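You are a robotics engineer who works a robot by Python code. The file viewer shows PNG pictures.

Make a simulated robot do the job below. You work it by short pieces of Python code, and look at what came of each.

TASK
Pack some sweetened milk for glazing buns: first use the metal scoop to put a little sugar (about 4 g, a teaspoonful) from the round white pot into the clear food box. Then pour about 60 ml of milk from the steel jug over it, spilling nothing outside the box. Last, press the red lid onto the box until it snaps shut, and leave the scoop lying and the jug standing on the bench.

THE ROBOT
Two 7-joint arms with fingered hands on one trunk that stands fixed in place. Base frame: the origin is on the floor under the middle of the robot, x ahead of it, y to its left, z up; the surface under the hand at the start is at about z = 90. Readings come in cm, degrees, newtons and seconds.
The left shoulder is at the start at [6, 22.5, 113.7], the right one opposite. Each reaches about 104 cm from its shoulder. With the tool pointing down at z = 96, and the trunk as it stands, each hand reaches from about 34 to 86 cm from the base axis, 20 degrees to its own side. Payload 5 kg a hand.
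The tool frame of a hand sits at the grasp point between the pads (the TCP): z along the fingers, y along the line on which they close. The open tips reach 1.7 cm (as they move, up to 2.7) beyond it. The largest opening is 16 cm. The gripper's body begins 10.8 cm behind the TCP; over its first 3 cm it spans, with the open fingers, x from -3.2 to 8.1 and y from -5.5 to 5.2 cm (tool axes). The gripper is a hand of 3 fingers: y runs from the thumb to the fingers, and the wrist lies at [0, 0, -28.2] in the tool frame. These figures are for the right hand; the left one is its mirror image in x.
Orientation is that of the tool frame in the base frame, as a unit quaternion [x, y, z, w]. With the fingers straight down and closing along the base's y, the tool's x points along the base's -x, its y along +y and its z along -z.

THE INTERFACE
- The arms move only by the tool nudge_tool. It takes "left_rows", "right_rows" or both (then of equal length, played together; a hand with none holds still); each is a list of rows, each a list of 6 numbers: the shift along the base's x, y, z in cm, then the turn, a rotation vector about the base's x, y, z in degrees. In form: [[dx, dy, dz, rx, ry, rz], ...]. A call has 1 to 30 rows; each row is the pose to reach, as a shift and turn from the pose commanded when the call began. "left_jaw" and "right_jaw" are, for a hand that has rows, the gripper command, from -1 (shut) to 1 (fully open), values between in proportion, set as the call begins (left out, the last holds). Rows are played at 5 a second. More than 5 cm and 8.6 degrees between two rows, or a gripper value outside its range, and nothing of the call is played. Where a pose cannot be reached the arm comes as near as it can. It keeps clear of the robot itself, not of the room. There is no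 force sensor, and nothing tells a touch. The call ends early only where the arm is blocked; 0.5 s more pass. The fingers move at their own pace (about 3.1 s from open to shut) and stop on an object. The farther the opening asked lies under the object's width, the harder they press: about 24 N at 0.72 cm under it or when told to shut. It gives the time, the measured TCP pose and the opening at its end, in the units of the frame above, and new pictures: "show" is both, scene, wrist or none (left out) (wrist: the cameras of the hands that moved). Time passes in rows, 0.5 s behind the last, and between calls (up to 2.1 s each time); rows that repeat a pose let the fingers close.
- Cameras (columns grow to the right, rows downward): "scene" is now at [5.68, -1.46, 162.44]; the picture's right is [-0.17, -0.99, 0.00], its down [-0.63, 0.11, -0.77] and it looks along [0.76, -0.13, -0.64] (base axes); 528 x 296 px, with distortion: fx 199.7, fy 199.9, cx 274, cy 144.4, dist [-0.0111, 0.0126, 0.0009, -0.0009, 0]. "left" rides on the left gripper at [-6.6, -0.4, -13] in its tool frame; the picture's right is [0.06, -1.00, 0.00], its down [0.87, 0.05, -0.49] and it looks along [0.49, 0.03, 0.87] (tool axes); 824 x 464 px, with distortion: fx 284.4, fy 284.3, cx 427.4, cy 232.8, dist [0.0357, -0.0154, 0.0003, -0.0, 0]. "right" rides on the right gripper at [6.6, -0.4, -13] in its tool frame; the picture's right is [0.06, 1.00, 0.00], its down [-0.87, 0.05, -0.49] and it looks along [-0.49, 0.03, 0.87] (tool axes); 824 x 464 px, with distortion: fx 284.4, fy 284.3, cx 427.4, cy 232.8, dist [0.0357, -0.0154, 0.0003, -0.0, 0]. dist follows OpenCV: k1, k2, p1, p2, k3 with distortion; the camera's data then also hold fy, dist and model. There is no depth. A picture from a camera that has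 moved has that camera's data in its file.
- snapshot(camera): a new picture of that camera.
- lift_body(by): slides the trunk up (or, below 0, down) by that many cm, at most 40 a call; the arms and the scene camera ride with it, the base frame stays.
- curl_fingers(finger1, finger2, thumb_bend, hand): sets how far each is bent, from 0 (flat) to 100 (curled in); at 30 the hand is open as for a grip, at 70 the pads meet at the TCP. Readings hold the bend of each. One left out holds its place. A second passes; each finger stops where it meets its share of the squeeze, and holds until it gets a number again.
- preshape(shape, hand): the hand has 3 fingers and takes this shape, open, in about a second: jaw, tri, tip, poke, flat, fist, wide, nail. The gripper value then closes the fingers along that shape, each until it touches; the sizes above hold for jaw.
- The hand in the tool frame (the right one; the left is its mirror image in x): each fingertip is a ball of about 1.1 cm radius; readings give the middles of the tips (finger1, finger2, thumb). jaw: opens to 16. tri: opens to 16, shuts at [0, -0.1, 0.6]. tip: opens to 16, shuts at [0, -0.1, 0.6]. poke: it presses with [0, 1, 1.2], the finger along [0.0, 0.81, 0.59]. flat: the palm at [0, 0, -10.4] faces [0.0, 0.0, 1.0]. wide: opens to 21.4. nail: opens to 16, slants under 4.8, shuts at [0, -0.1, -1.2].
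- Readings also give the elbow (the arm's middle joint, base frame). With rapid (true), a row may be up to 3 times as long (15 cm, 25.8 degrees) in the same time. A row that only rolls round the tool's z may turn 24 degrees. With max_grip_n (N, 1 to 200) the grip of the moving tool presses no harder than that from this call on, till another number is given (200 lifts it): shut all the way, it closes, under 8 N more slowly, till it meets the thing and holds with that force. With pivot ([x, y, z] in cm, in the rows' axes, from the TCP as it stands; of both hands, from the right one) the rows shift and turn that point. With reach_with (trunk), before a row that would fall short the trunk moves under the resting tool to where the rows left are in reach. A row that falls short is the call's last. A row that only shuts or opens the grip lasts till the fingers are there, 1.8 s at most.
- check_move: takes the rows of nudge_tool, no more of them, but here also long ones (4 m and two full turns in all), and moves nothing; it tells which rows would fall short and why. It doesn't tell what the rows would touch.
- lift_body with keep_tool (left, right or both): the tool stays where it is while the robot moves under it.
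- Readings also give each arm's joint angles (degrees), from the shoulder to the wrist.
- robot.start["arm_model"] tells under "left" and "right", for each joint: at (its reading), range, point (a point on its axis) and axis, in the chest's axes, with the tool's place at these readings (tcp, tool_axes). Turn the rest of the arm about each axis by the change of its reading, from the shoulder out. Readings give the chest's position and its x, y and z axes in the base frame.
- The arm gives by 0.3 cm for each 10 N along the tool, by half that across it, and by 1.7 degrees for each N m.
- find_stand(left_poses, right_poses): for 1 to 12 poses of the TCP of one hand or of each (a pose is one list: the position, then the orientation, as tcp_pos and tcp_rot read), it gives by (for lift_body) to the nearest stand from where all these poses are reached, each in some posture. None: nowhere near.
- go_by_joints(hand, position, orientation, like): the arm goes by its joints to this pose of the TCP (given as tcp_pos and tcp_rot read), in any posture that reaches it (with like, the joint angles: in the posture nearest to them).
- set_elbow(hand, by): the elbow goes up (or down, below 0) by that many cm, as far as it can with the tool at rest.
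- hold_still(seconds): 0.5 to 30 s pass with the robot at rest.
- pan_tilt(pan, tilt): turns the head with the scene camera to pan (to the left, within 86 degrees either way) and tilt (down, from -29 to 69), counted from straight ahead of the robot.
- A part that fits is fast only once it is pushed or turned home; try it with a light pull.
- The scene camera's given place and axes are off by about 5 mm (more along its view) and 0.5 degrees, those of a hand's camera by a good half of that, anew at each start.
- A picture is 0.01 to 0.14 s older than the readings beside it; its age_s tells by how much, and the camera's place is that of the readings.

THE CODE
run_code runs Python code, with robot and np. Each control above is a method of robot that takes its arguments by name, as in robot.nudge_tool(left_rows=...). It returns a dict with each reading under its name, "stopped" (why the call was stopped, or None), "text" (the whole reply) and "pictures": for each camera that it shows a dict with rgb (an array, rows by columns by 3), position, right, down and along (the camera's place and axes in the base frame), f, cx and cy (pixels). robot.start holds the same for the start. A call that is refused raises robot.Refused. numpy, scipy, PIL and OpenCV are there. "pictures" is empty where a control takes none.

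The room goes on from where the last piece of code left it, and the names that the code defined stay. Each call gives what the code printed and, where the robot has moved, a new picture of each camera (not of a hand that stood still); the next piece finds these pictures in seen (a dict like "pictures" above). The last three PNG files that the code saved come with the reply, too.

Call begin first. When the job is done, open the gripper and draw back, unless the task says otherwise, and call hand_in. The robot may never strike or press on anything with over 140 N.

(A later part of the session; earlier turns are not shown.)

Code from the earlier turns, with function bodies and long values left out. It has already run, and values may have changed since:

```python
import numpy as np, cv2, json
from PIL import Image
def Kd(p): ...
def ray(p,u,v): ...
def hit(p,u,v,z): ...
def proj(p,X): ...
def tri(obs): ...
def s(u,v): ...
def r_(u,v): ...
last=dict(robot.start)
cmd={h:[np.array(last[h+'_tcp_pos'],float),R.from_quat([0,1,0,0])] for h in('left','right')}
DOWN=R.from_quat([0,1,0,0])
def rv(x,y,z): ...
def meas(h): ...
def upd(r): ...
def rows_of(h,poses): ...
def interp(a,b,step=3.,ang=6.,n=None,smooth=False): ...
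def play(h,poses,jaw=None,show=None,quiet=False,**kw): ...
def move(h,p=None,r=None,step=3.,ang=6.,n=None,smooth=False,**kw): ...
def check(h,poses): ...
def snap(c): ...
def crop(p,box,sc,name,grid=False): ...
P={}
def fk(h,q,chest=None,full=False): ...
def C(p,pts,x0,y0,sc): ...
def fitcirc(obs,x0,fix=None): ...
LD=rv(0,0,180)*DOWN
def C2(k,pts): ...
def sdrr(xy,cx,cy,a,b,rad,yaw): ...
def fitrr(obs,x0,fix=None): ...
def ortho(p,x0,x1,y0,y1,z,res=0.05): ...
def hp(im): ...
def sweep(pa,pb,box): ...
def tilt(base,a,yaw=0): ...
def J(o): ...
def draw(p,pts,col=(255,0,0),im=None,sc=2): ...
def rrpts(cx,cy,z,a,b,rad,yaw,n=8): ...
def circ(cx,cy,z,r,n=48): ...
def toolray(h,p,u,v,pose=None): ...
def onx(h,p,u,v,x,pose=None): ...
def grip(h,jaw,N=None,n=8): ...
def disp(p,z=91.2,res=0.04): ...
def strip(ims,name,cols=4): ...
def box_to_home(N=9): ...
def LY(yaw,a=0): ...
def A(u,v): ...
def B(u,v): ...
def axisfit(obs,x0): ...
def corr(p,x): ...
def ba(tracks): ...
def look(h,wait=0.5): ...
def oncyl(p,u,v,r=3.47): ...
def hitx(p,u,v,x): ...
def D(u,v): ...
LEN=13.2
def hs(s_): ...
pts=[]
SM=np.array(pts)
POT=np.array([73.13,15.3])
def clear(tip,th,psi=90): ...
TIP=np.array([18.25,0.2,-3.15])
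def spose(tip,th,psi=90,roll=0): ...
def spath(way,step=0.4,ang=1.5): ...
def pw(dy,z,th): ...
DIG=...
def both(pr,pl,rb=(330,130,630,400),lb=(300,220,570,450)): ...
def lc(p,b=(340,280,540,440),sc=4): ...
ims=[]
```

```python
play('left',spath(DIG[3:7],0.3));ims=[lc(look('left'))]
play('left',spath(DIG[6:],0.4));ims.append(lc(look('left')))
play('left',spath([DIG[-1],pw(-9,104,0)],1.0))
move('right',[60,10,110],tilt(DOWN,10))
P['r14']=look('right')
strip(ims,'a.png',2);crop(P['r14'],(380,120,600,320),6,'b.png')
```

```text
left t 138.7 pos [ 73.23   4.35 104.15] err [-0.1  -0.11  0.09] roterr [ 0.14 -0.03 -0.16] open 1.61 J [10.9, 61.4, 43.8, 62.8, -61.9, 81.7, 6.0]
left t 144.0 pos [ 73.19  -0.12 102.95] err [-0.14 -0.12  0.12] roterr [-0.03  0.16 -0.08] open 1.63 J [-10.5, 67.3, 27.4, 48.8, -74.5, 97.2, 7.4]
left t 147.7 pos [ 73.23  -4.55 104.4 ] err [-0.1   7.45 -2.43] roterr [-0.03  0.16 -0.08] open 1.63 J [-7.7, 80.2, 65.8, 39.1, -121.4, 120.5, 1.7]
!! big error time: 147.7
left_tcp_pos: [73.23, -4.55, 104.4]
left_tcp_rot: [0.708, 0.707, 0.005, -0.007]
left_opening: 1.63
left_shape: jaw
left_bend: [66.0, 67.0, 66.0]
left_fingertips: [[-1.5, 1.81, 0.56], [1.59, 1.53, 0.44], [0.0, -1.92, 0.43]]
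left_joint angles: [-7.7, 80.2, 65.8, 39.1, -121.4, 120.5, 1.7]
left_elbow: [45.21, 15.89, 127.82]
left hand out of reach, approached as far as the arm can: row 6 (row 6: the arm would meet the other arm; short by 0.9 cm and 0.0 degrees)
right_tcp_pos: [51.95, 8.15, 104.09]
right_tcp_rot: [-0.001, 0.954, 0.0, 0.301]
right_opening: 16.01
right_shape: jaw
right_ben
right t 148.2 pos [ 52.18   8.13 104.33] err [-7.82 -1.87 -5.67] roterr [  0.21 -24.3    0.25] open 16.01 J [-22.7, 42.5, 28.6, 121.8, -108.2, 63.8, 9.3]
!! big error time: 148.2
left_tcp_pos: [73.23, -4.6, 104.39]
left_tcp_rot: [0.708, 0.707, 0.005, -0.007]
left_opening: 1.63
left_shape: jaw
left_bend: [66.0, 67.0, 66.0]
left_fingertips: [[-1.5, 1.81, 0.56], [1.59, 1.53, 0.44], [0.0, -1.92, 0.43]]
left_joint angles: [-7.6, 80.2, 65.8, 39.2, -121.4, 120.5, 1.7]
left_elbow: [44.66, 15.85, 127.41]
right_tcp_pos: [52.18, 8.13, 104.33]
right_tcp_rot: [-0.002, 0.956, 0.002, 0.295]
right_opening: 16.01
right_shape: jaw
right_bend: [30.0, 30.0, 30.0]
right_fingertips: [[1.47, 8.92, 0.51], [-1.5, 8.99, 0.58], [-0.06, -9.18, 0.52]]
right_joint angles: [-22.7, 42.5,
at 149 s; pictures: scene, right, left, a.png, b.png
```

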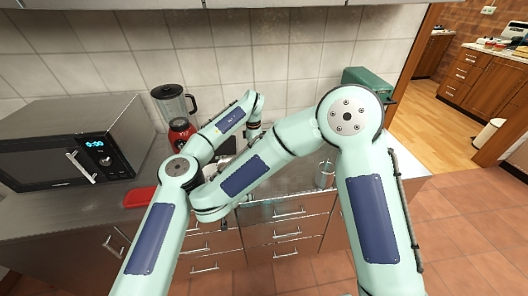

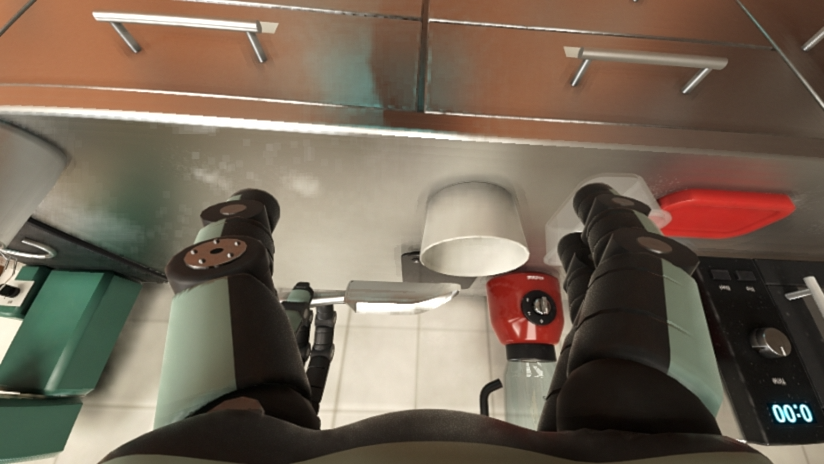

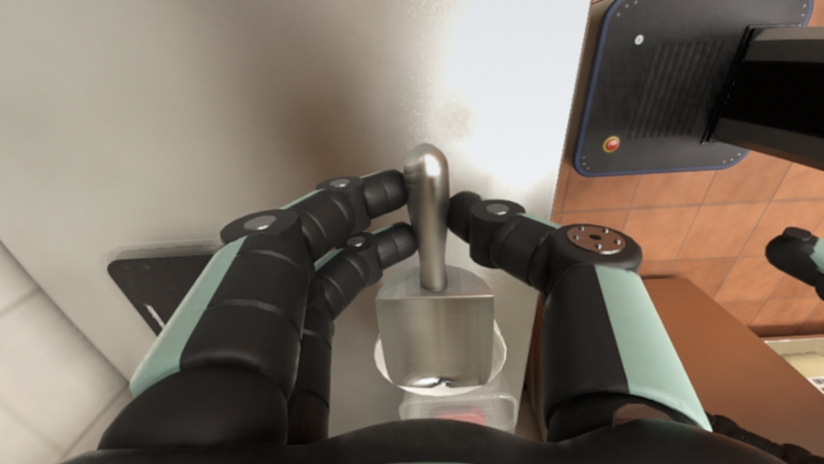

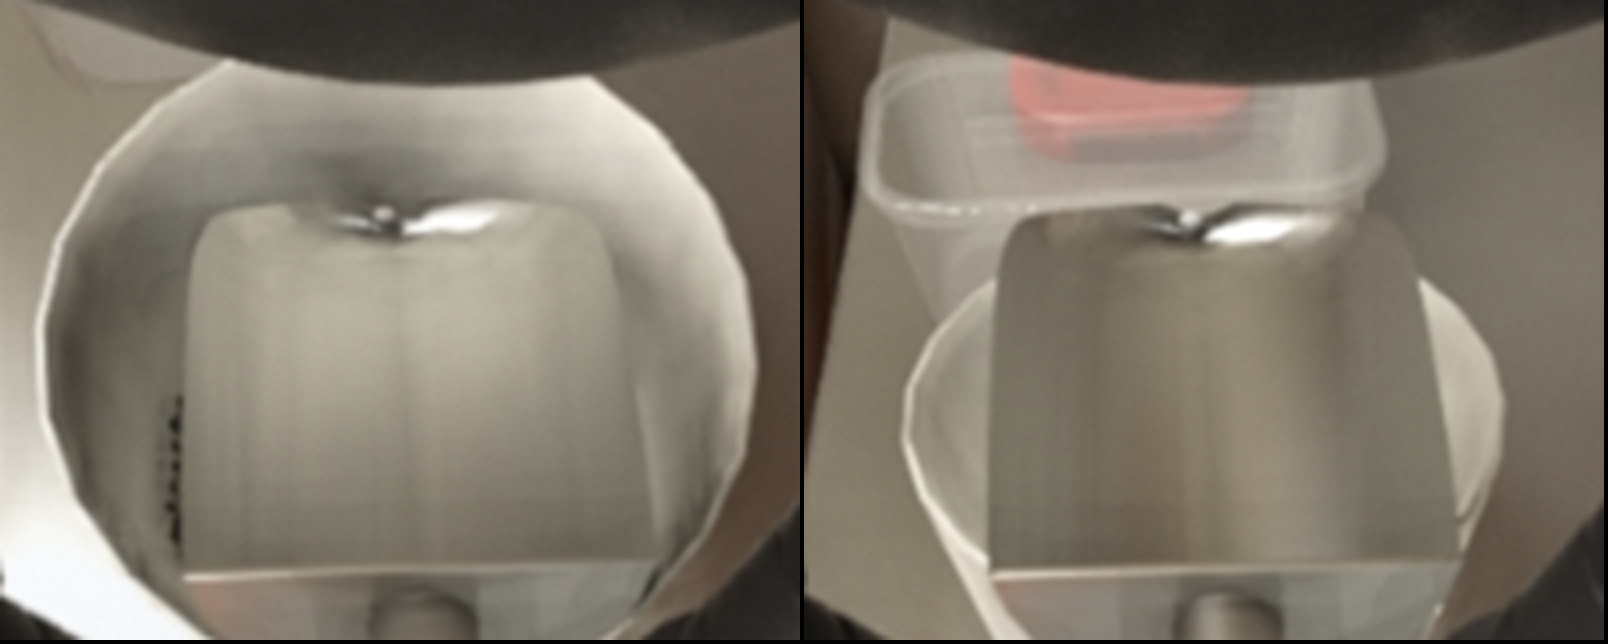

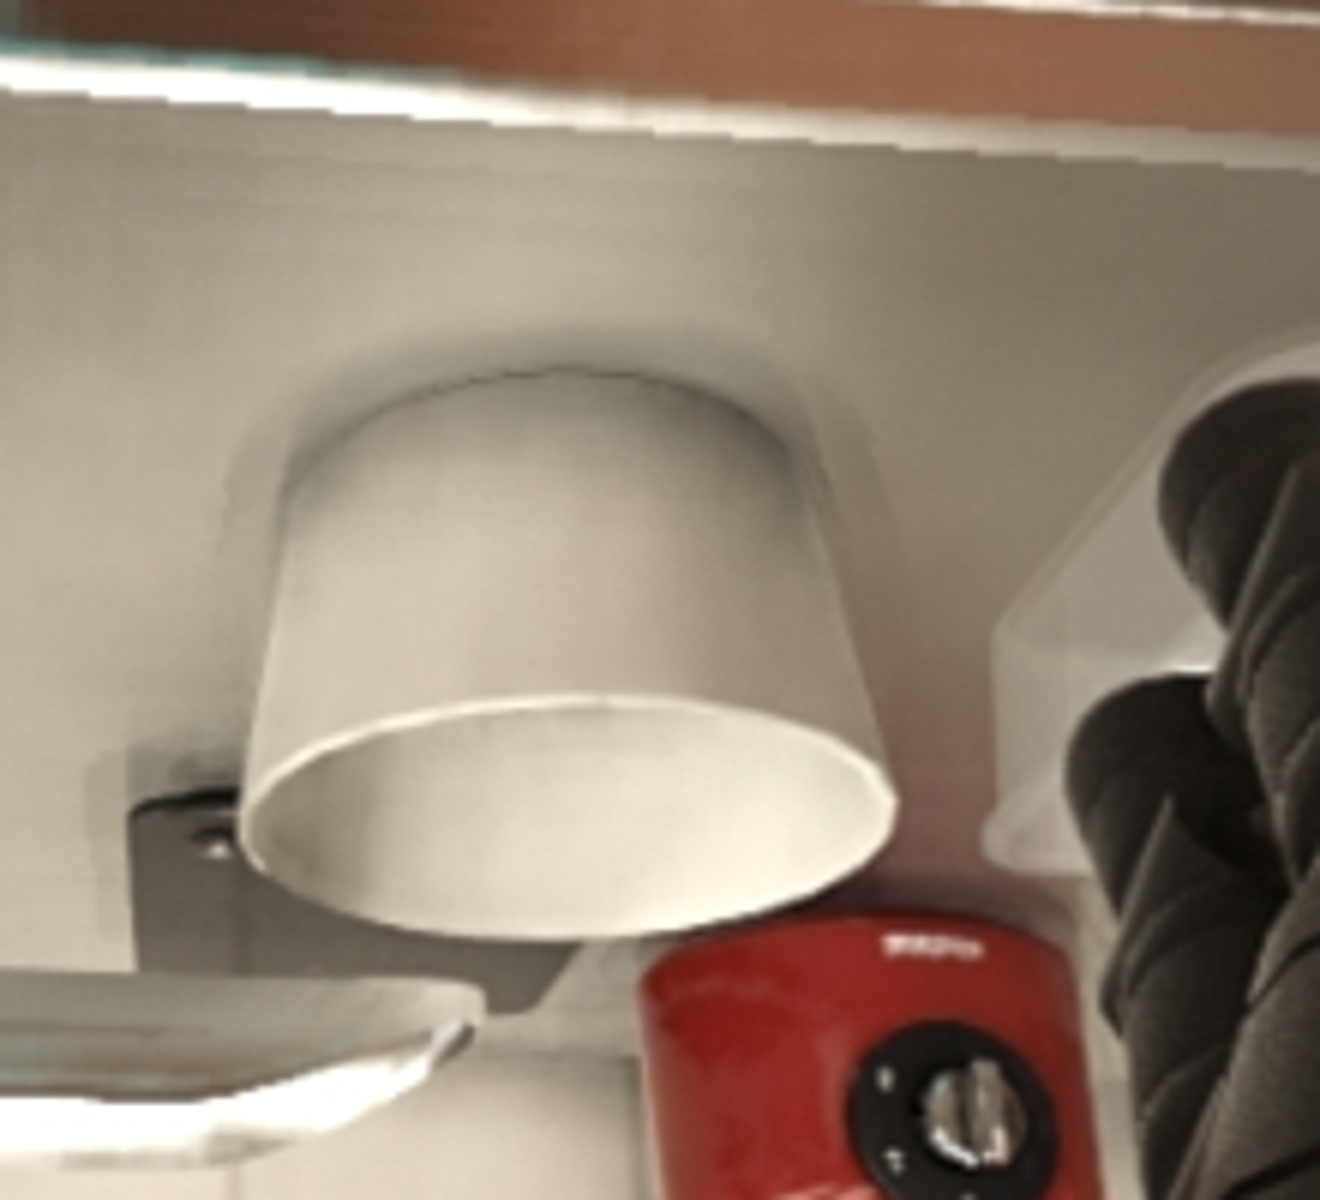

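```python
def play(h,poses,jaw=None,show=None,quiet=False,**kw):
    r=None
    for i in range(0,len(poses),30):
        ch=poses[i:i+30]
        a={h+'_rows':rows_of(h,ch)}
        if jaw is not None: a[h+'_jaw']=float(jaw)
        if show and i+30>=len(poses): a['show']=show
        r=upd(robot.nudge_tool(**a,**kw))
        cmd[h]=[np.array(ch[-1][0],float),ch[-1][1]]
        bad=[l for l in r['text'].split('\n') if 'out of reach' in l or 'short by' in l or 'blocked' in l]
        if r['stopped'] or bad:
            print('STOPPED',r['stopped'],bad,meas(h)[0],last[h+'_joint angles']);cmd[h]=list(meas(h));raise RuntimeError('stopped')
    p,q=meas(h)
    ep=p-cmd[h][0];er=np.degrees((q*cmd[h][1].inv()).as_rotvec())
    if not quiet or np.linalg.norm(ep)>0.8: print(h,'t',last['time'],'pos',p,'err',ep,'roterr',er,'open',last[h+'_opening'],'J',last[h+'_joint angles'])
    return r
for h in cmd: cmd[h]=list(meas(h))
move('right',[48,-10,104],tilt(DOWN,35))
move('right',[45,-25,112],tilt(DOWN,20))
move('left',*spose(pw(0,101,0)[:3],0),step=1.5)
play('left',spath([pw(0,101,0),pw(-1,99,55),pw(-2,96,65)],1.0,4))
P['s9']=look('left');print(last['left_elbow'])
Image.fromarray(lc(P['s9'],(320,280,560,440),6)).save('a.png')
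```

```text
right t 150.5 pos [ 48.23  -9.8  104.22] err [0.23 0.2  0.22] roterr [-0.03  0.09  0.11] open 16.01 J [-5.9, 22.7, 25.8, 146.0, -119.3, 49.7, 19.5]
right t 152.2 pos [ 44.98 -24.8  111.79] err [-0.02  0.2  -0.21] roterr [0.   0.19 0.  ] open 16.01 J [10.8, -3.1, 18.2, 137.7, -49.4, 38.5, -64.7]
left t 153.1 pos [ 73.31  -3.   103.89] err [-0.02  0.    0.06] roterr [-0.03  0.16 -0.08] open 1.63 J [-4.8, 79.4, 66.0, 42.8, -120.8, 119.5, 3.0]
left t 157.2 pos [ 73.24   8.02 113.76] err [-0.09 -0.11 -0.02] roterr [ 0.06 -0.21  0.13] open 1.63 J [35.0, 91.1, 108.9, 63.5, -92.7, 101.4, -0.9]
[40.87, 41.4, 113.62]
at 158 s; pictures: scene, right, left, a.png
```

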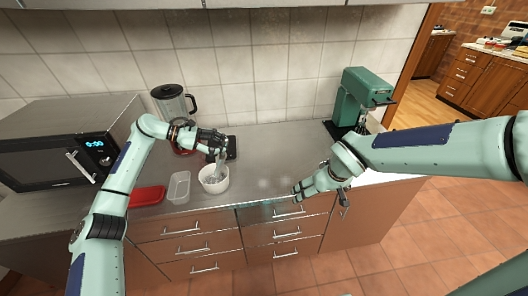

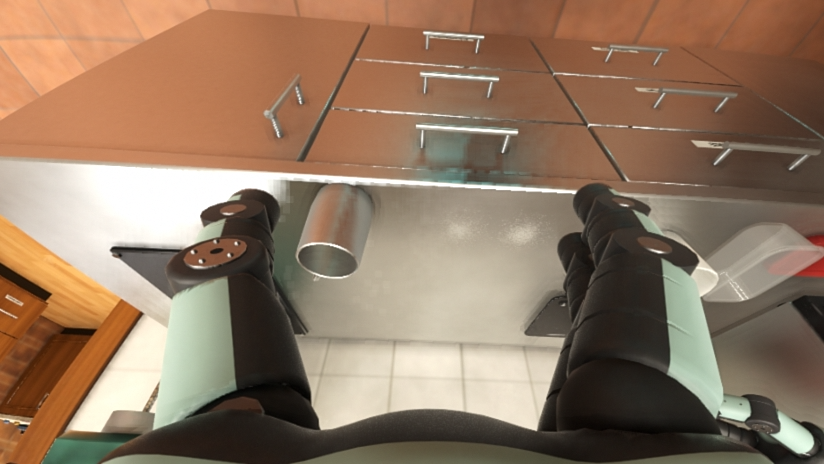

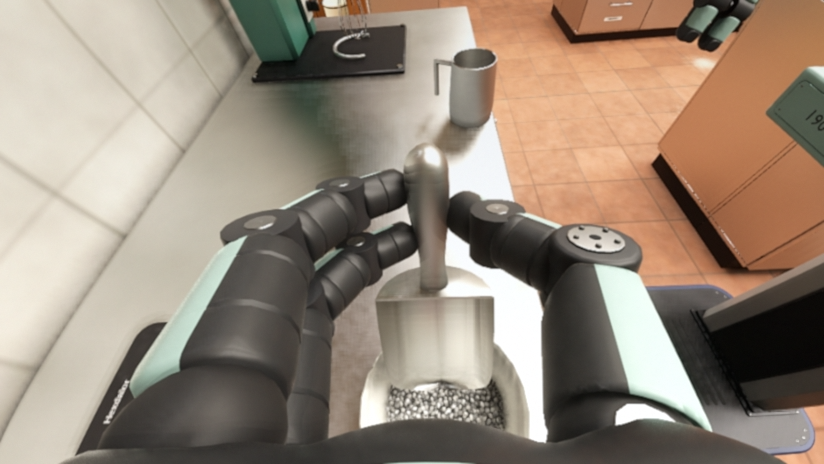

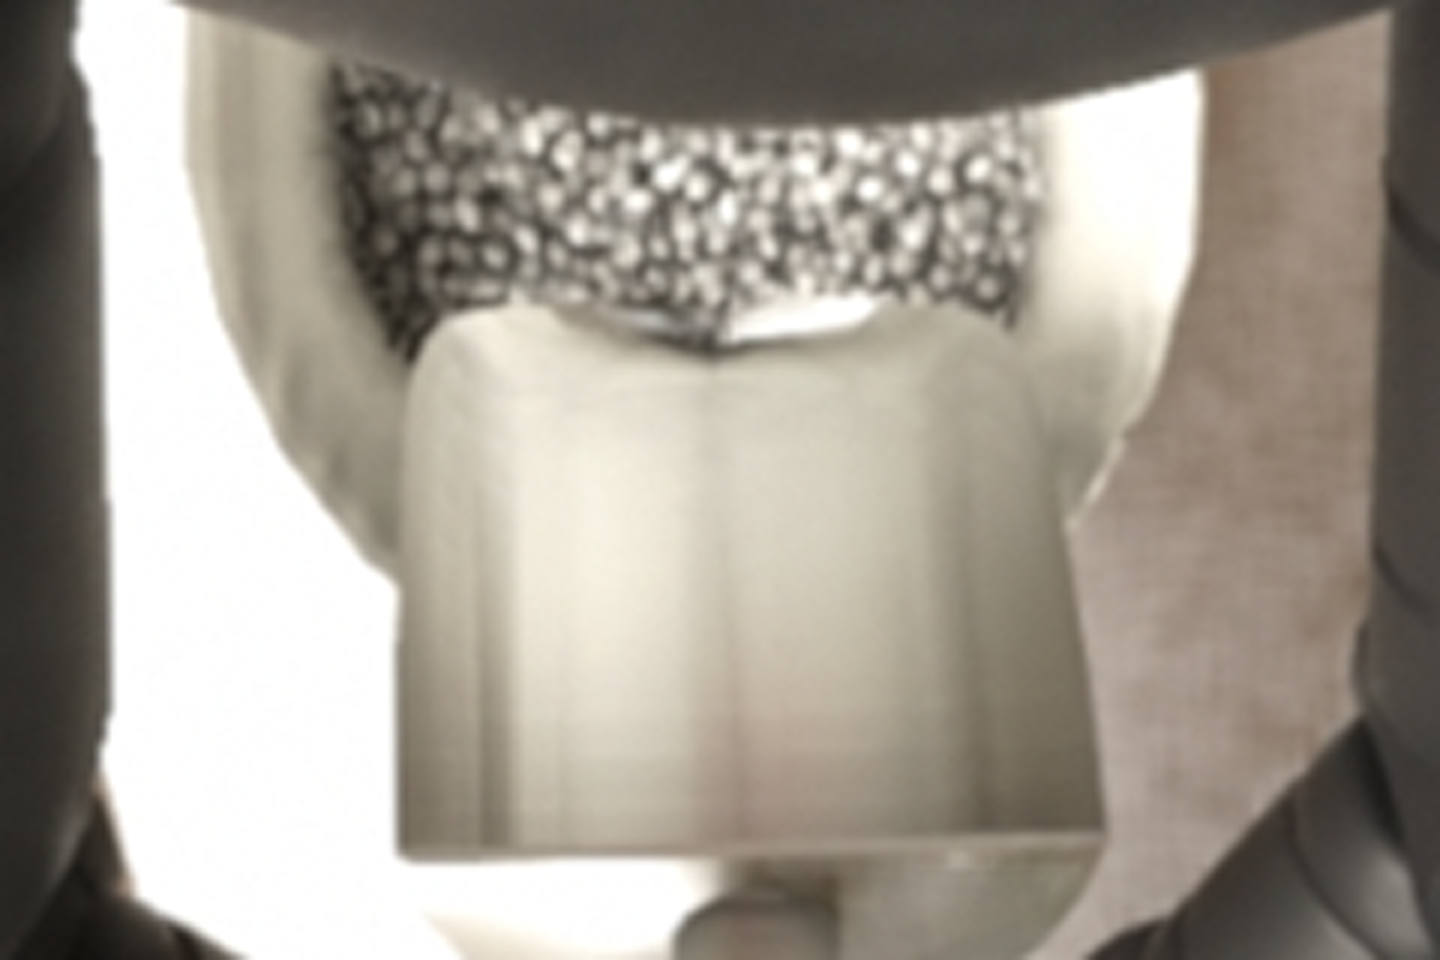

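```python
r=upd(robot.set_elbow(hand='left',by=14));print(last['left_elbow'],last['left_joint angles'])
DIG=[pw(-2,96,65),pw(-2.2,92.5,68),pw(-2.2,90.6,68),pw(0,90.5,58),pw(2,90.5,50),pw(3.5,90.5,44),pw(4.4,90.6,39)]
print([np.round(clear(np.array(w[:3]),w[3]),2) for w in DIG])
ims=[]
play('left',spath(DIG[:2],0.8),quiet=True)
for i in range(1,6):
    play('left',spath(DIG[i:i+2],0.35,2));ims.append(lc(look('left',0),(350,300,530,430),3))
strip(ims,'a.png',3)
```

```text
[39.25, 44.12, 126.69] [33.7, 67.4, 65.2, 63.3, -36.9, 79.9, -14.0]
[array([ 3.31, 96.25]), array([ 2.01, 92.72]), array([ 1.3 , 90.82]), array([ 1.59, 90.82]), array([ 1.71, 90.86]), array([ 1.29, 90.85]), array([ 0.57, 90.94])]
left t 163.0 pos [ 73.23   8.7  108.77] err [-0.1  -0.17  0.14] roterr [ 0.07 -0.14  0.09] open 1.6 J [36.3, 72.3, 64.6, 63.7, -35.9, 78.2, -18.5]
left t 164.9 pos [ 73.24   7.93 107.64] err [-0.09 -0.07  0.12] roterr [-0.48 -0.36  0.01] open 1.59 J [32.5, 68.0, 60.1, 65.1, -39.3, 76.0, -13.3]
left t 166.6 pos [ 73.27   7.71 106.4 ] err [-0.06  0.01  0.06] roterr [-0.07 -0.07  0.03] open 1.57 J [28.6, 64.8, 55.5, 65.7, -42.8, 75.4, -9.1]
left t 168.2 pos [ 73.33   7.49 105.38] err [ 0.   -0.11  0.13] roterr [-0.05 -0.08  0.03] open 1.67 J [25.4, 63.1, 52.1, 66.0, -45.5, 75.0, -6.1]
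left t 169.2 pos [ 73.32   7.13 104.4 ] err [-0.01 -0.13  0.08] roterr [ 0.03 -0.33  0.03] open 1.68 J [22.6, 62.0, 49.1, 66.1, -47.9, 74.8, -3.6]
at 169 s; pictures: scene, left, a.png
```

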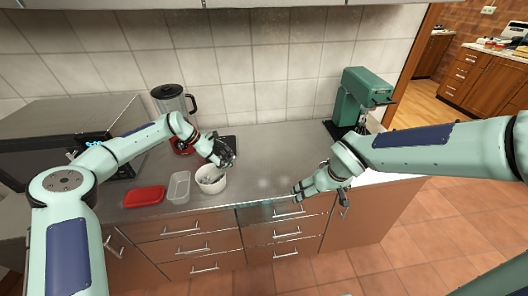

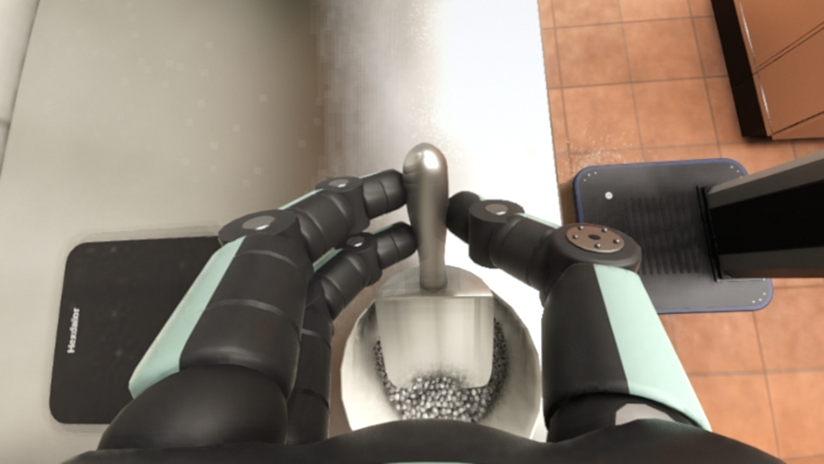

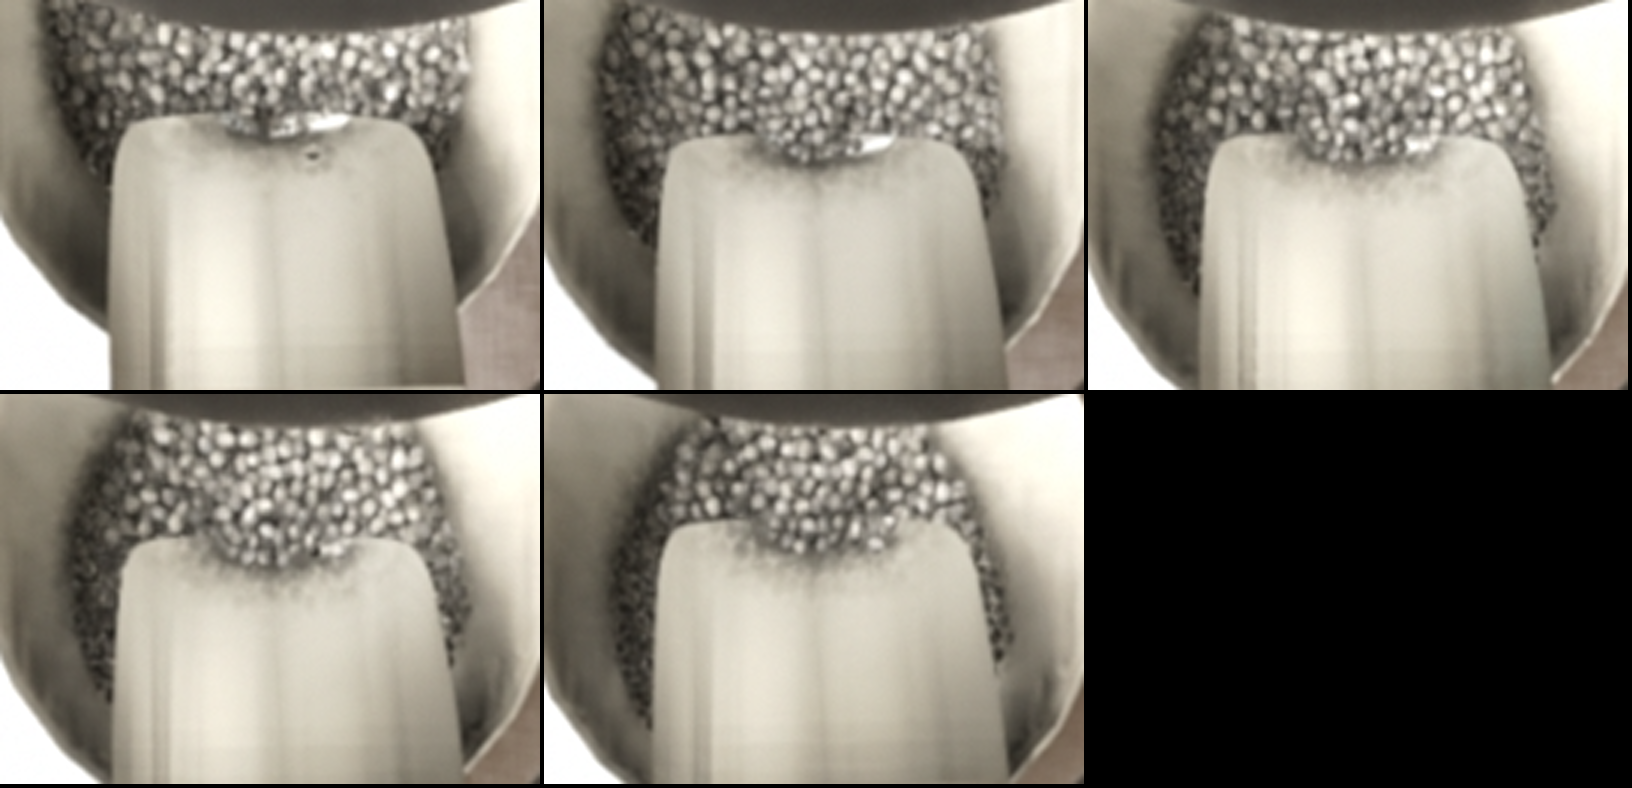

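```python
P['s10']=look('left')
im=draw(P['s10'],circ(73.13,15.3,98.12,6.86),(255,0,0),sc=4);im=draw(P['s10'],circ(73.13,15.3,92.3,5.84),(0,0,255),im=im,sc=4)
Image.fromarray(im[900:1856,1200:2400]).save('a.png')
sc=look('scene',0);im=draw(sc,circ(73.13,15.3,98.12,6.86,24),(255,0,0),sc=8);Image.fromarray(im[1100:1800,1200:2100]).save('b.png')
```

```text
at 173 s; pictures: scene, a.png, b.png
```

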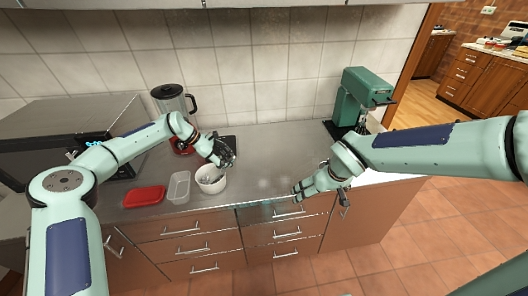

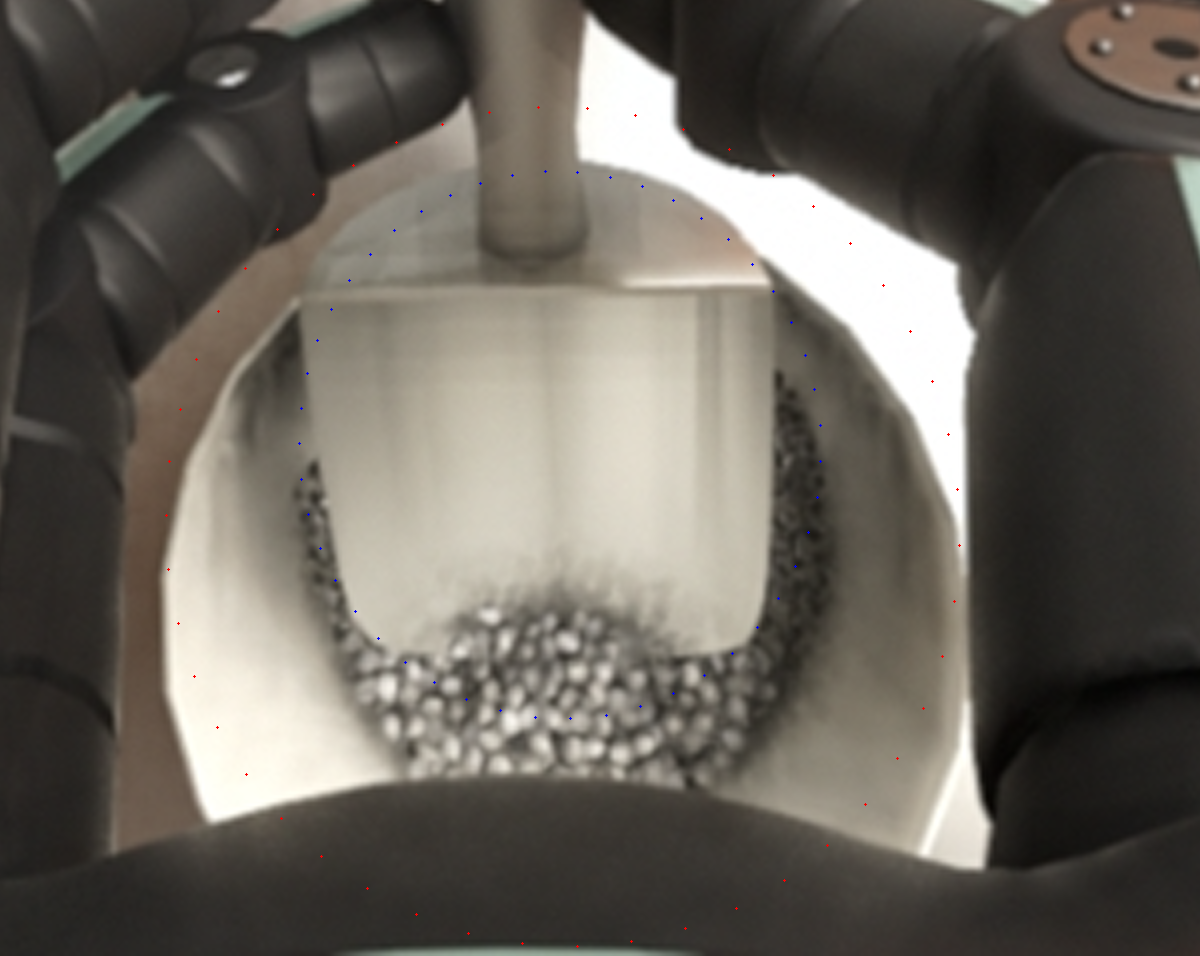

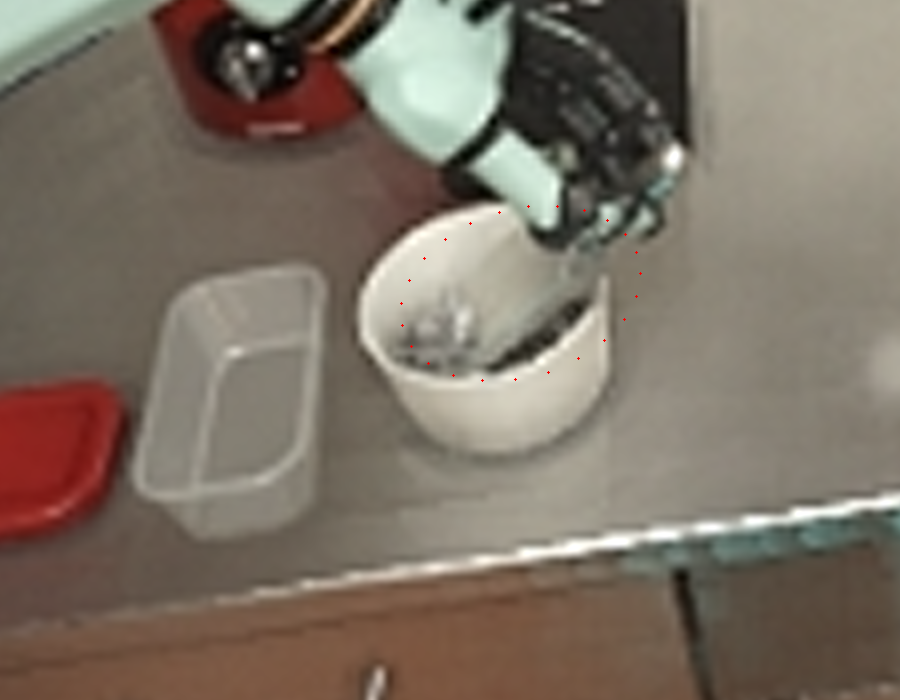

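```python
o=C(P['s10'],[(165,580),(167,700),(205,815),(190,465),(235,375),(295,303),(775,268),(850,325),(915,415),(958,540),(963,700),(925,850)],300,225,4)
print(fitcirc(o,[73,17,98.1,6.86],{2:98.12}),fitcirc(o,[73,17,98.1,6.86],{2:98.12,3:6.86}))
POT=fitcirc(o,[73,17,98.1,6.86],{2:98.12,3:6.86})[0][:2]
cur=[73.13,15.3+4.4,90.6,39];print(POT,clear(np.array(cur[:3]),39),cur[1]-POT[1])
```

```text
(array([73.14, 16.97, 98.12,  6.89]), np.float64(0.037551694245322974)) (array([73.14, 16.95, 98.12,  6.86]), np.float64(0.038688130140064406))
[73.14 16.95] (np.float64(0.07101997675865614), np.float64(90.94105328527387)) 2.747093244925132
at 173 s; pictures: none, as the robot has not moved
```

```python
UP=[cur,pw(3.6,91.2,38.5),pw(4.3,92.1,33),pw(4.7,93.1,28),pw(4.9,94.2,23.5),pw(4.9,95.3,18),pw(4.9,96.3,13),pw(4.6,97.3,8),pw(4,98.7,2),pw(3,100,-3)]
print([np.round(clear(np.array(w[:3]),w[3])[0],2) for w in UP])
ims=[]
for a,b in [(0,2),(1,3),(2,4),(3,6),(5,10)]:
    play('left',spath(UP[a:b],0.3,1.5),quiet=True);P['t']=look('left',0);ims.append(lc(P['t'],(350,300,530,430),3))
strip(ims,'a.png',3);print(last['left_joint angles'])
```

```text
[np.float64(0.07), np.float64(0.94), np.float64(0.89), np.float64(0.7), np.float64(0.69), np.float64(0.87), np.float64(0.8), np.float64(0.74), np.float64(0.93), np.float64(1.35)]
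[-11.7, 66.7, 22.8, 50.0, -72.7, 95.8, 7.8]
at 185 s; pictures: scene, left, a.png
```

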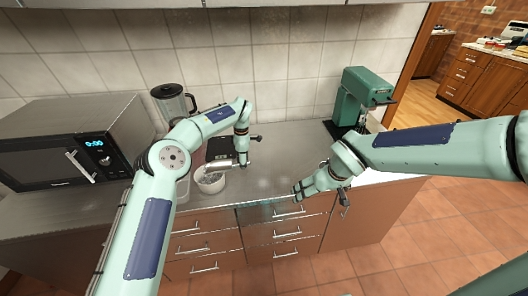

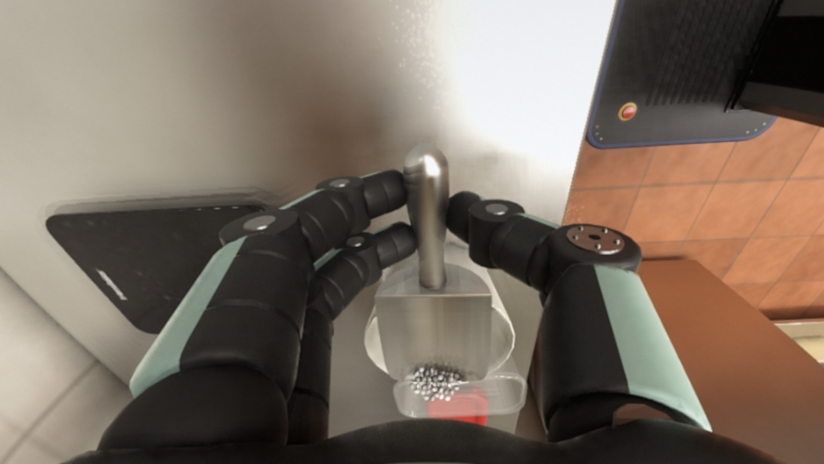

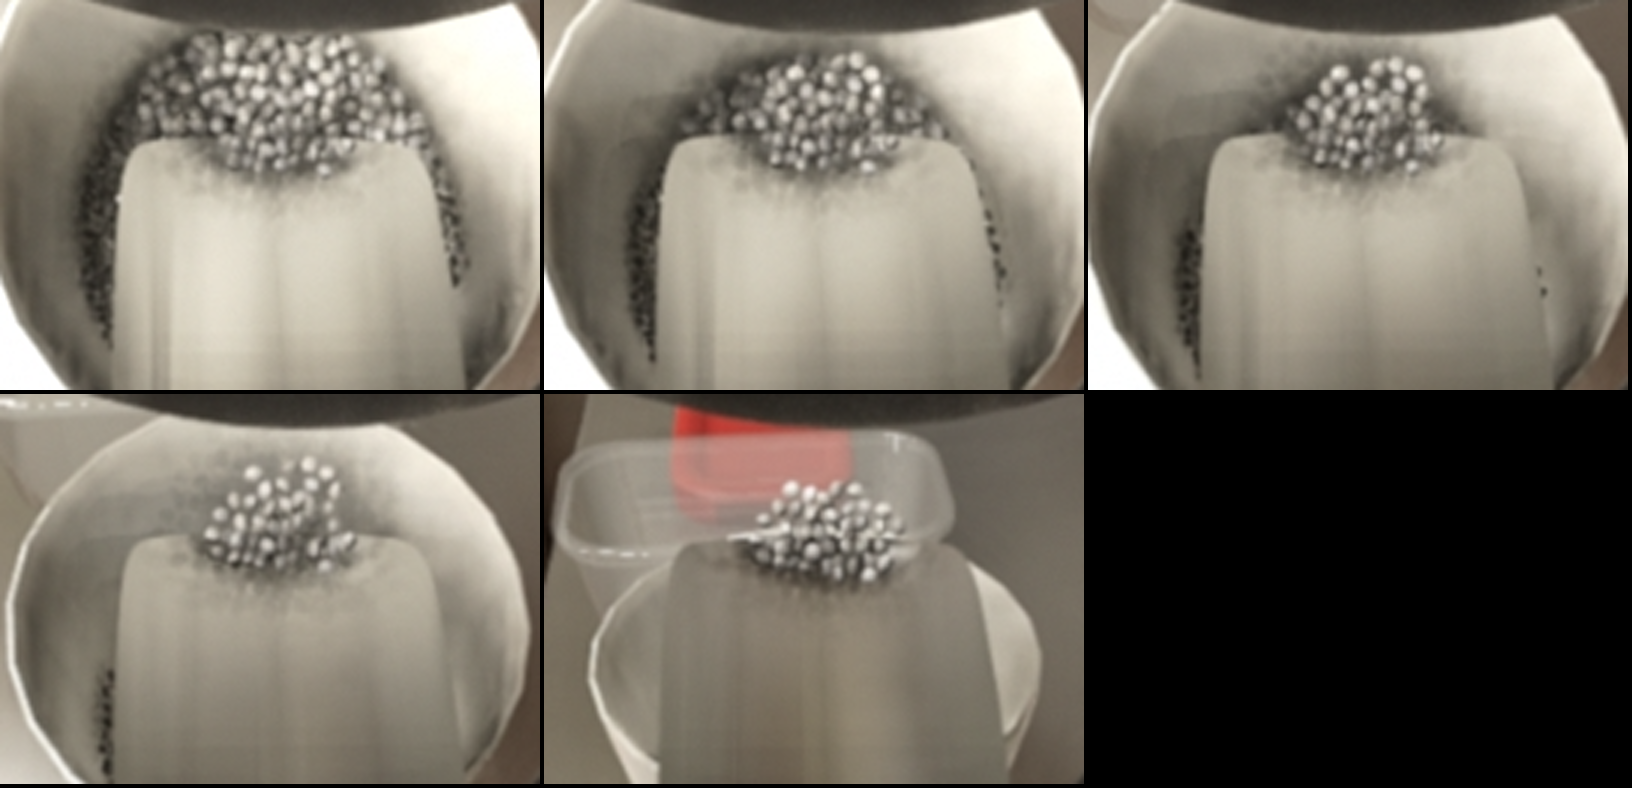

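```python
ims=[]
way=[UP[-1],pw(1.5,102,-6),pw(1.5,104,-16),pw(1.5,105.5,-24)]
check('left',[spose(w[:3],w[3]) for w in way])
for i in range(3):
    play('left',spath(way[i:i+2],0.4,1.5),quiet=True);P['t']=look('left',0.5);ims.append(lc(P['t'],(370,320,510,420),6))
strip(ims,'a.png',2);print(last['left_joint angles'])
```

```text
every row is in reach
left fingertips at the last pose, as now bent (base frame): [[75.1, -0.6, 99.5], [75.0, 2.1, 100.8], [71.4, 0.6, 100.3]]
[-26.2, 83.5, 4.6, 22.6, -84.8, 119.8, -9.6]
at 193 s; pictures: scene, left, a.png
```

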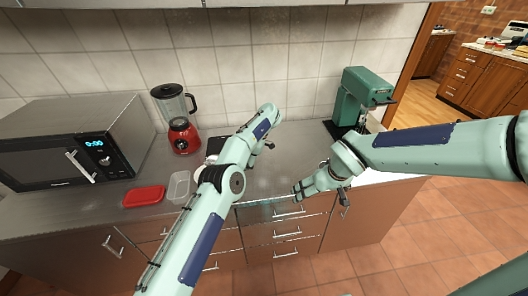

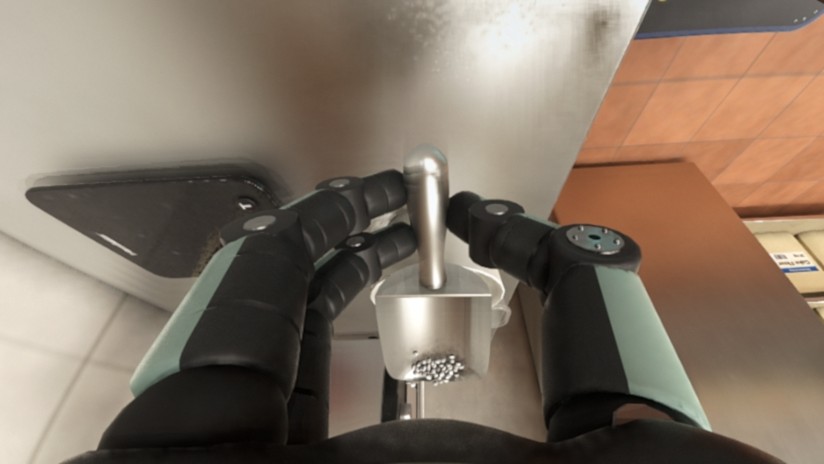

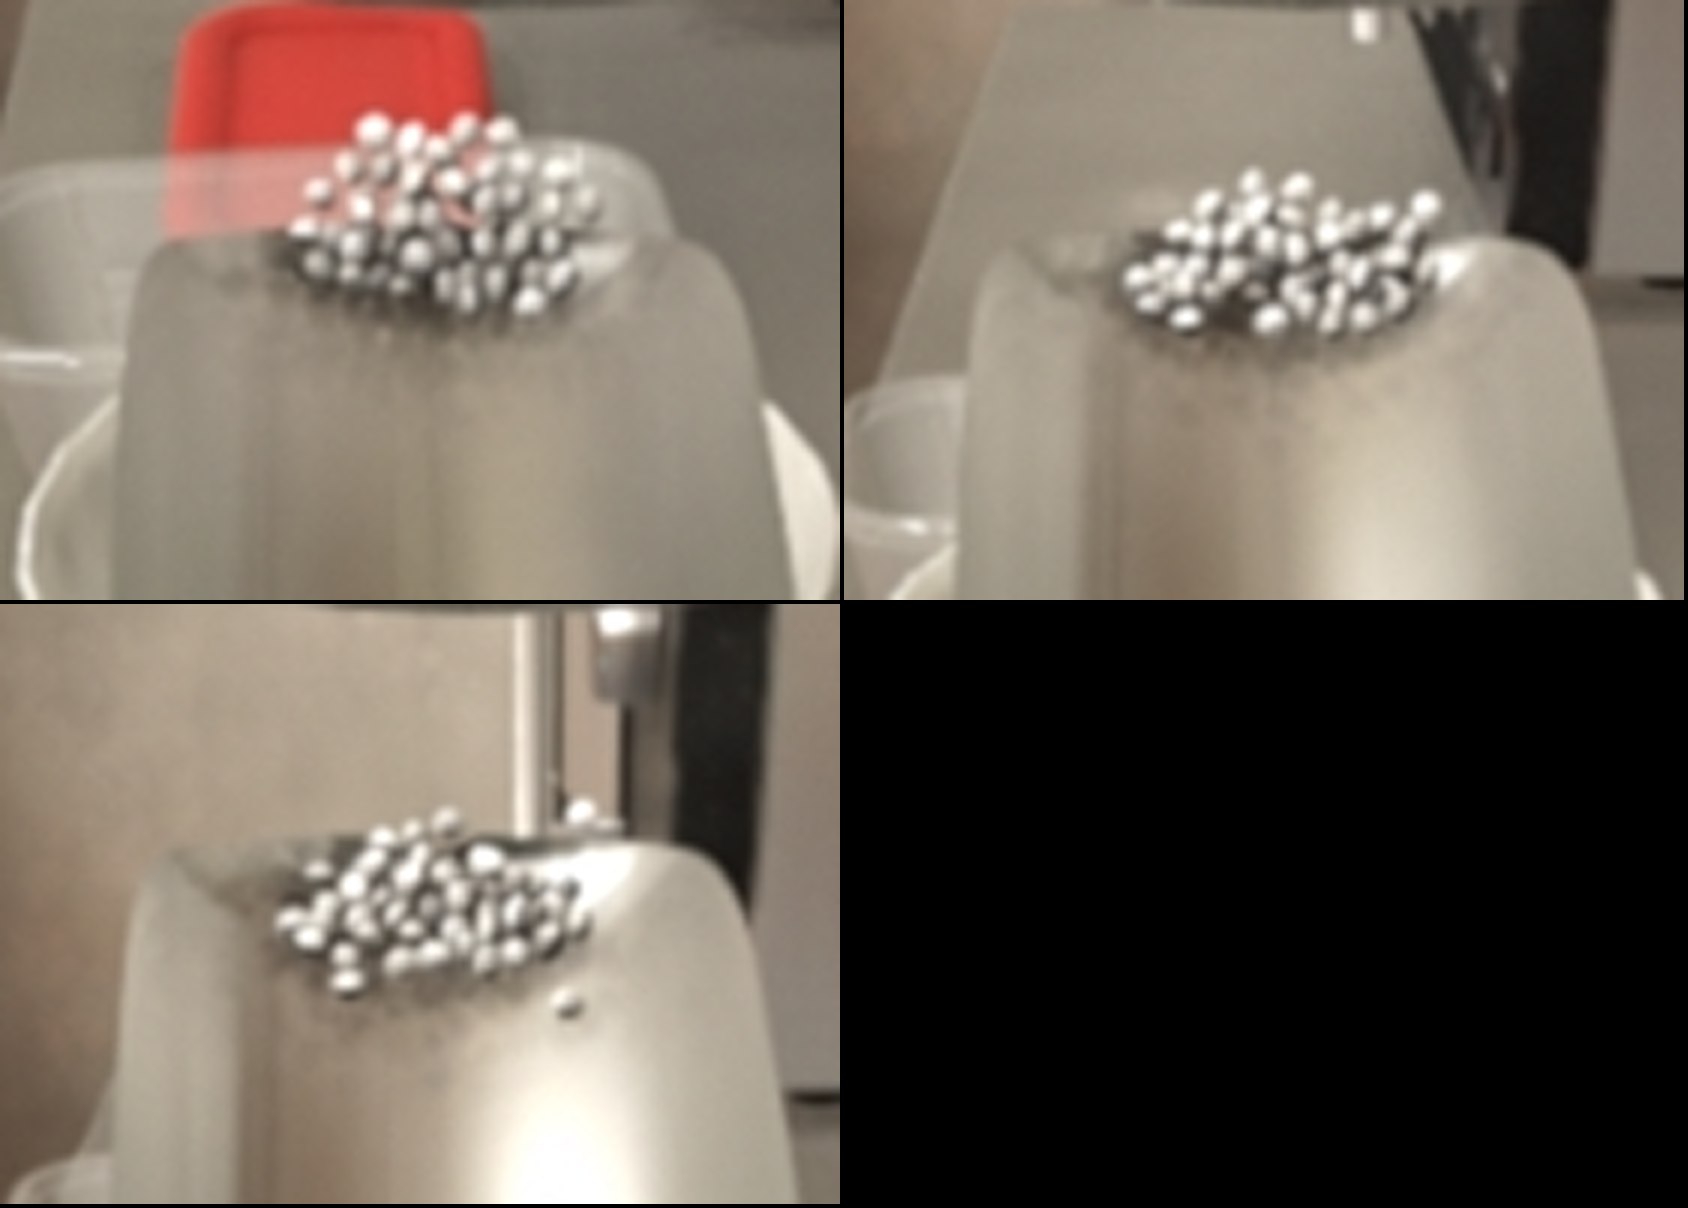

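```python
BX=np.array([71.0,30.7])
def bw(dy,z,th): return [BX[0],BX[1]+dy,z,th]
way2=[way[-1],pw(2.5,104,-16),bw(0,103,-14),bw(0,100.5,0),bw(0,97.3,20),bw(0,95.3,35),bw(-0.3,93.8,50),bw(-0.5,93.3,65)]
check('left',[spose(w[:3],w[3]) for w in way2])
ims=[]
play('left',spath(way2[0:3],0.7,2),quiet=True)
for i in range(2,5):
    play('left',spath(way2[i:i+2],0.6,2.5),quiet=True);P['t']=look('left',0.5)
    im=draw(P['t'],rrpts(71,30.7,95.9,8.15,4.5,2.8,0),(0,0,255),sc=3);ims.append(im[840:1320,960:1680][::-1,::-1])
strip(ims,'a.png',2);print(last['left_joint angles'])
```

```text
every row is in reach
left fingertips at the last pose, as now bent (base frame): [[72.9, 23.7, 112.2], [72.8, 25.0, 109.5], [69.2, 24.6, 110.9]]
[28.0, 53.0, 46.1, 68.1, -46.5, 82.5, -11.9]
at 205 s; pictures: scene, left, a.png
```

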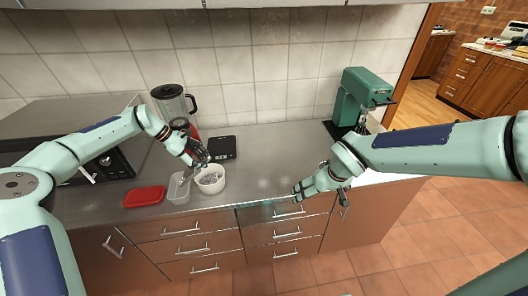

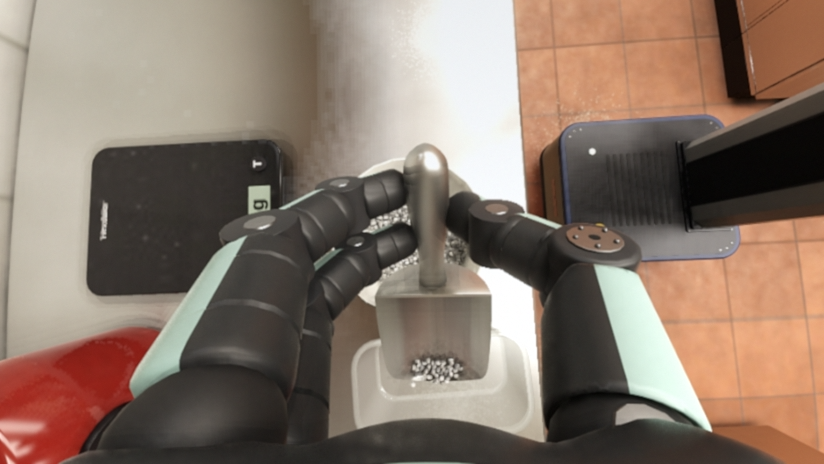

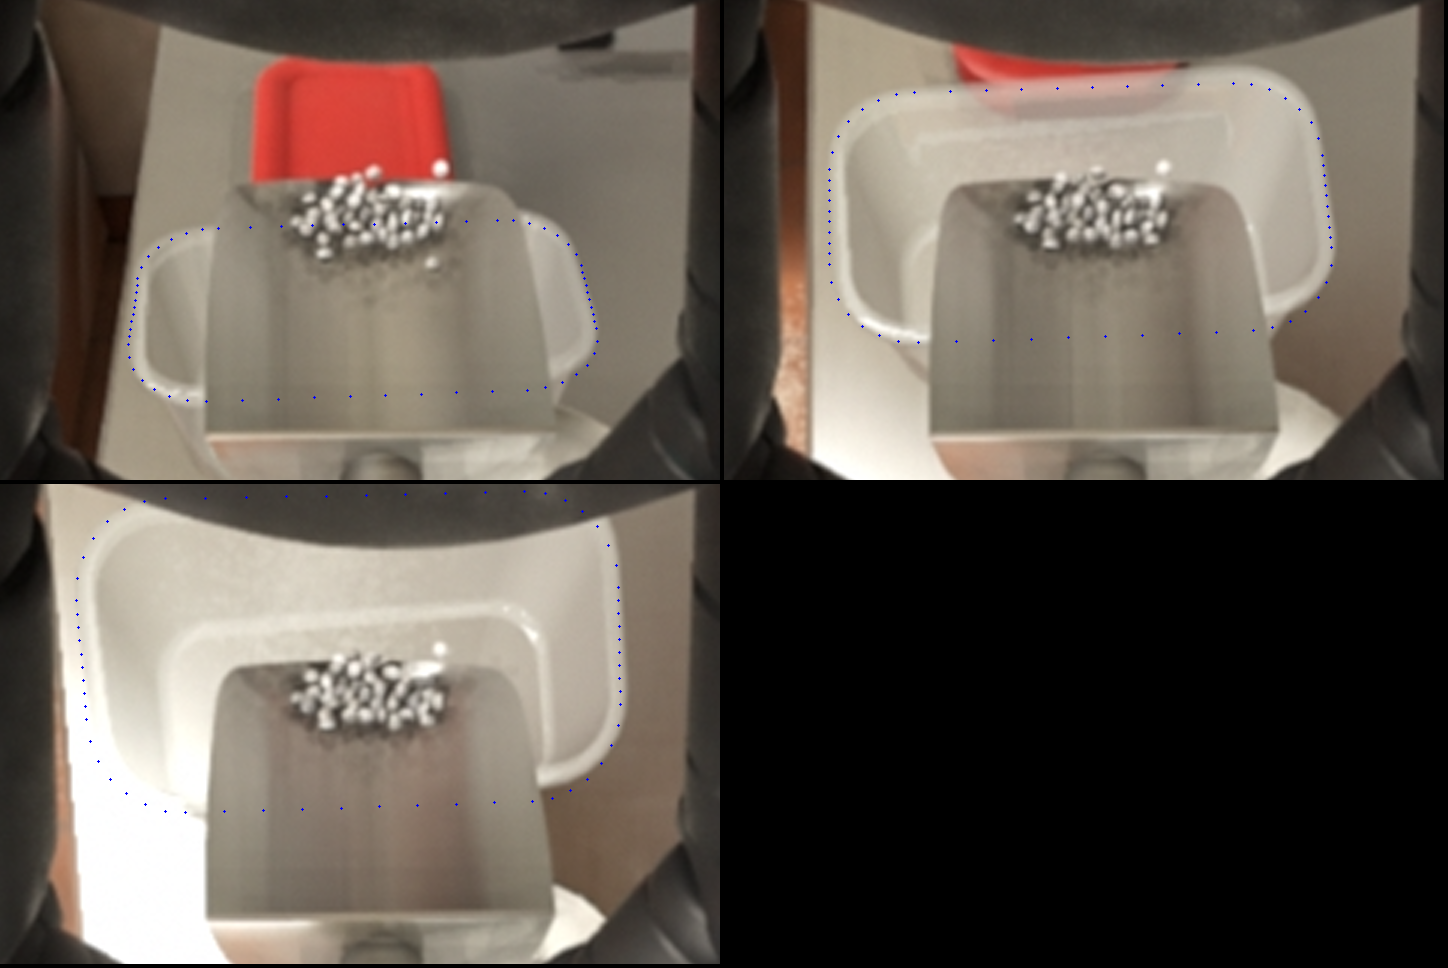

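```python
way3=[way2[5],bw(0,94.6,50),bw(0,94.3,65),bw(0,94.3,78)]
check('left',[spose(w[:3],w[3]) for w in way3])
ims=[]
for i in range(3):
    play('left',spath(way3[i:i+2],0.6,2.0),quiet=True);P['t']=look('left',0.5);ims.append(lc(P['t'],(340,300,540,430),4))
strip(ims,'a.png',2);print(last['left_joint angles'],last['left_elbow'])
```

```text
every row is in reach
left fingertips at the last pose, as now bent (base frame): [[72.9, 28.6, 114.2], [72.8, 29.3, 111.2], [69.2, 29.2, 112.7]]
[42.2, 70.4, 57.4, 39.5, -36.6, 118.2, -48.2] [36.75, 48.54, 122.46]
at 212 s; pictures: scene, left, a.png
```

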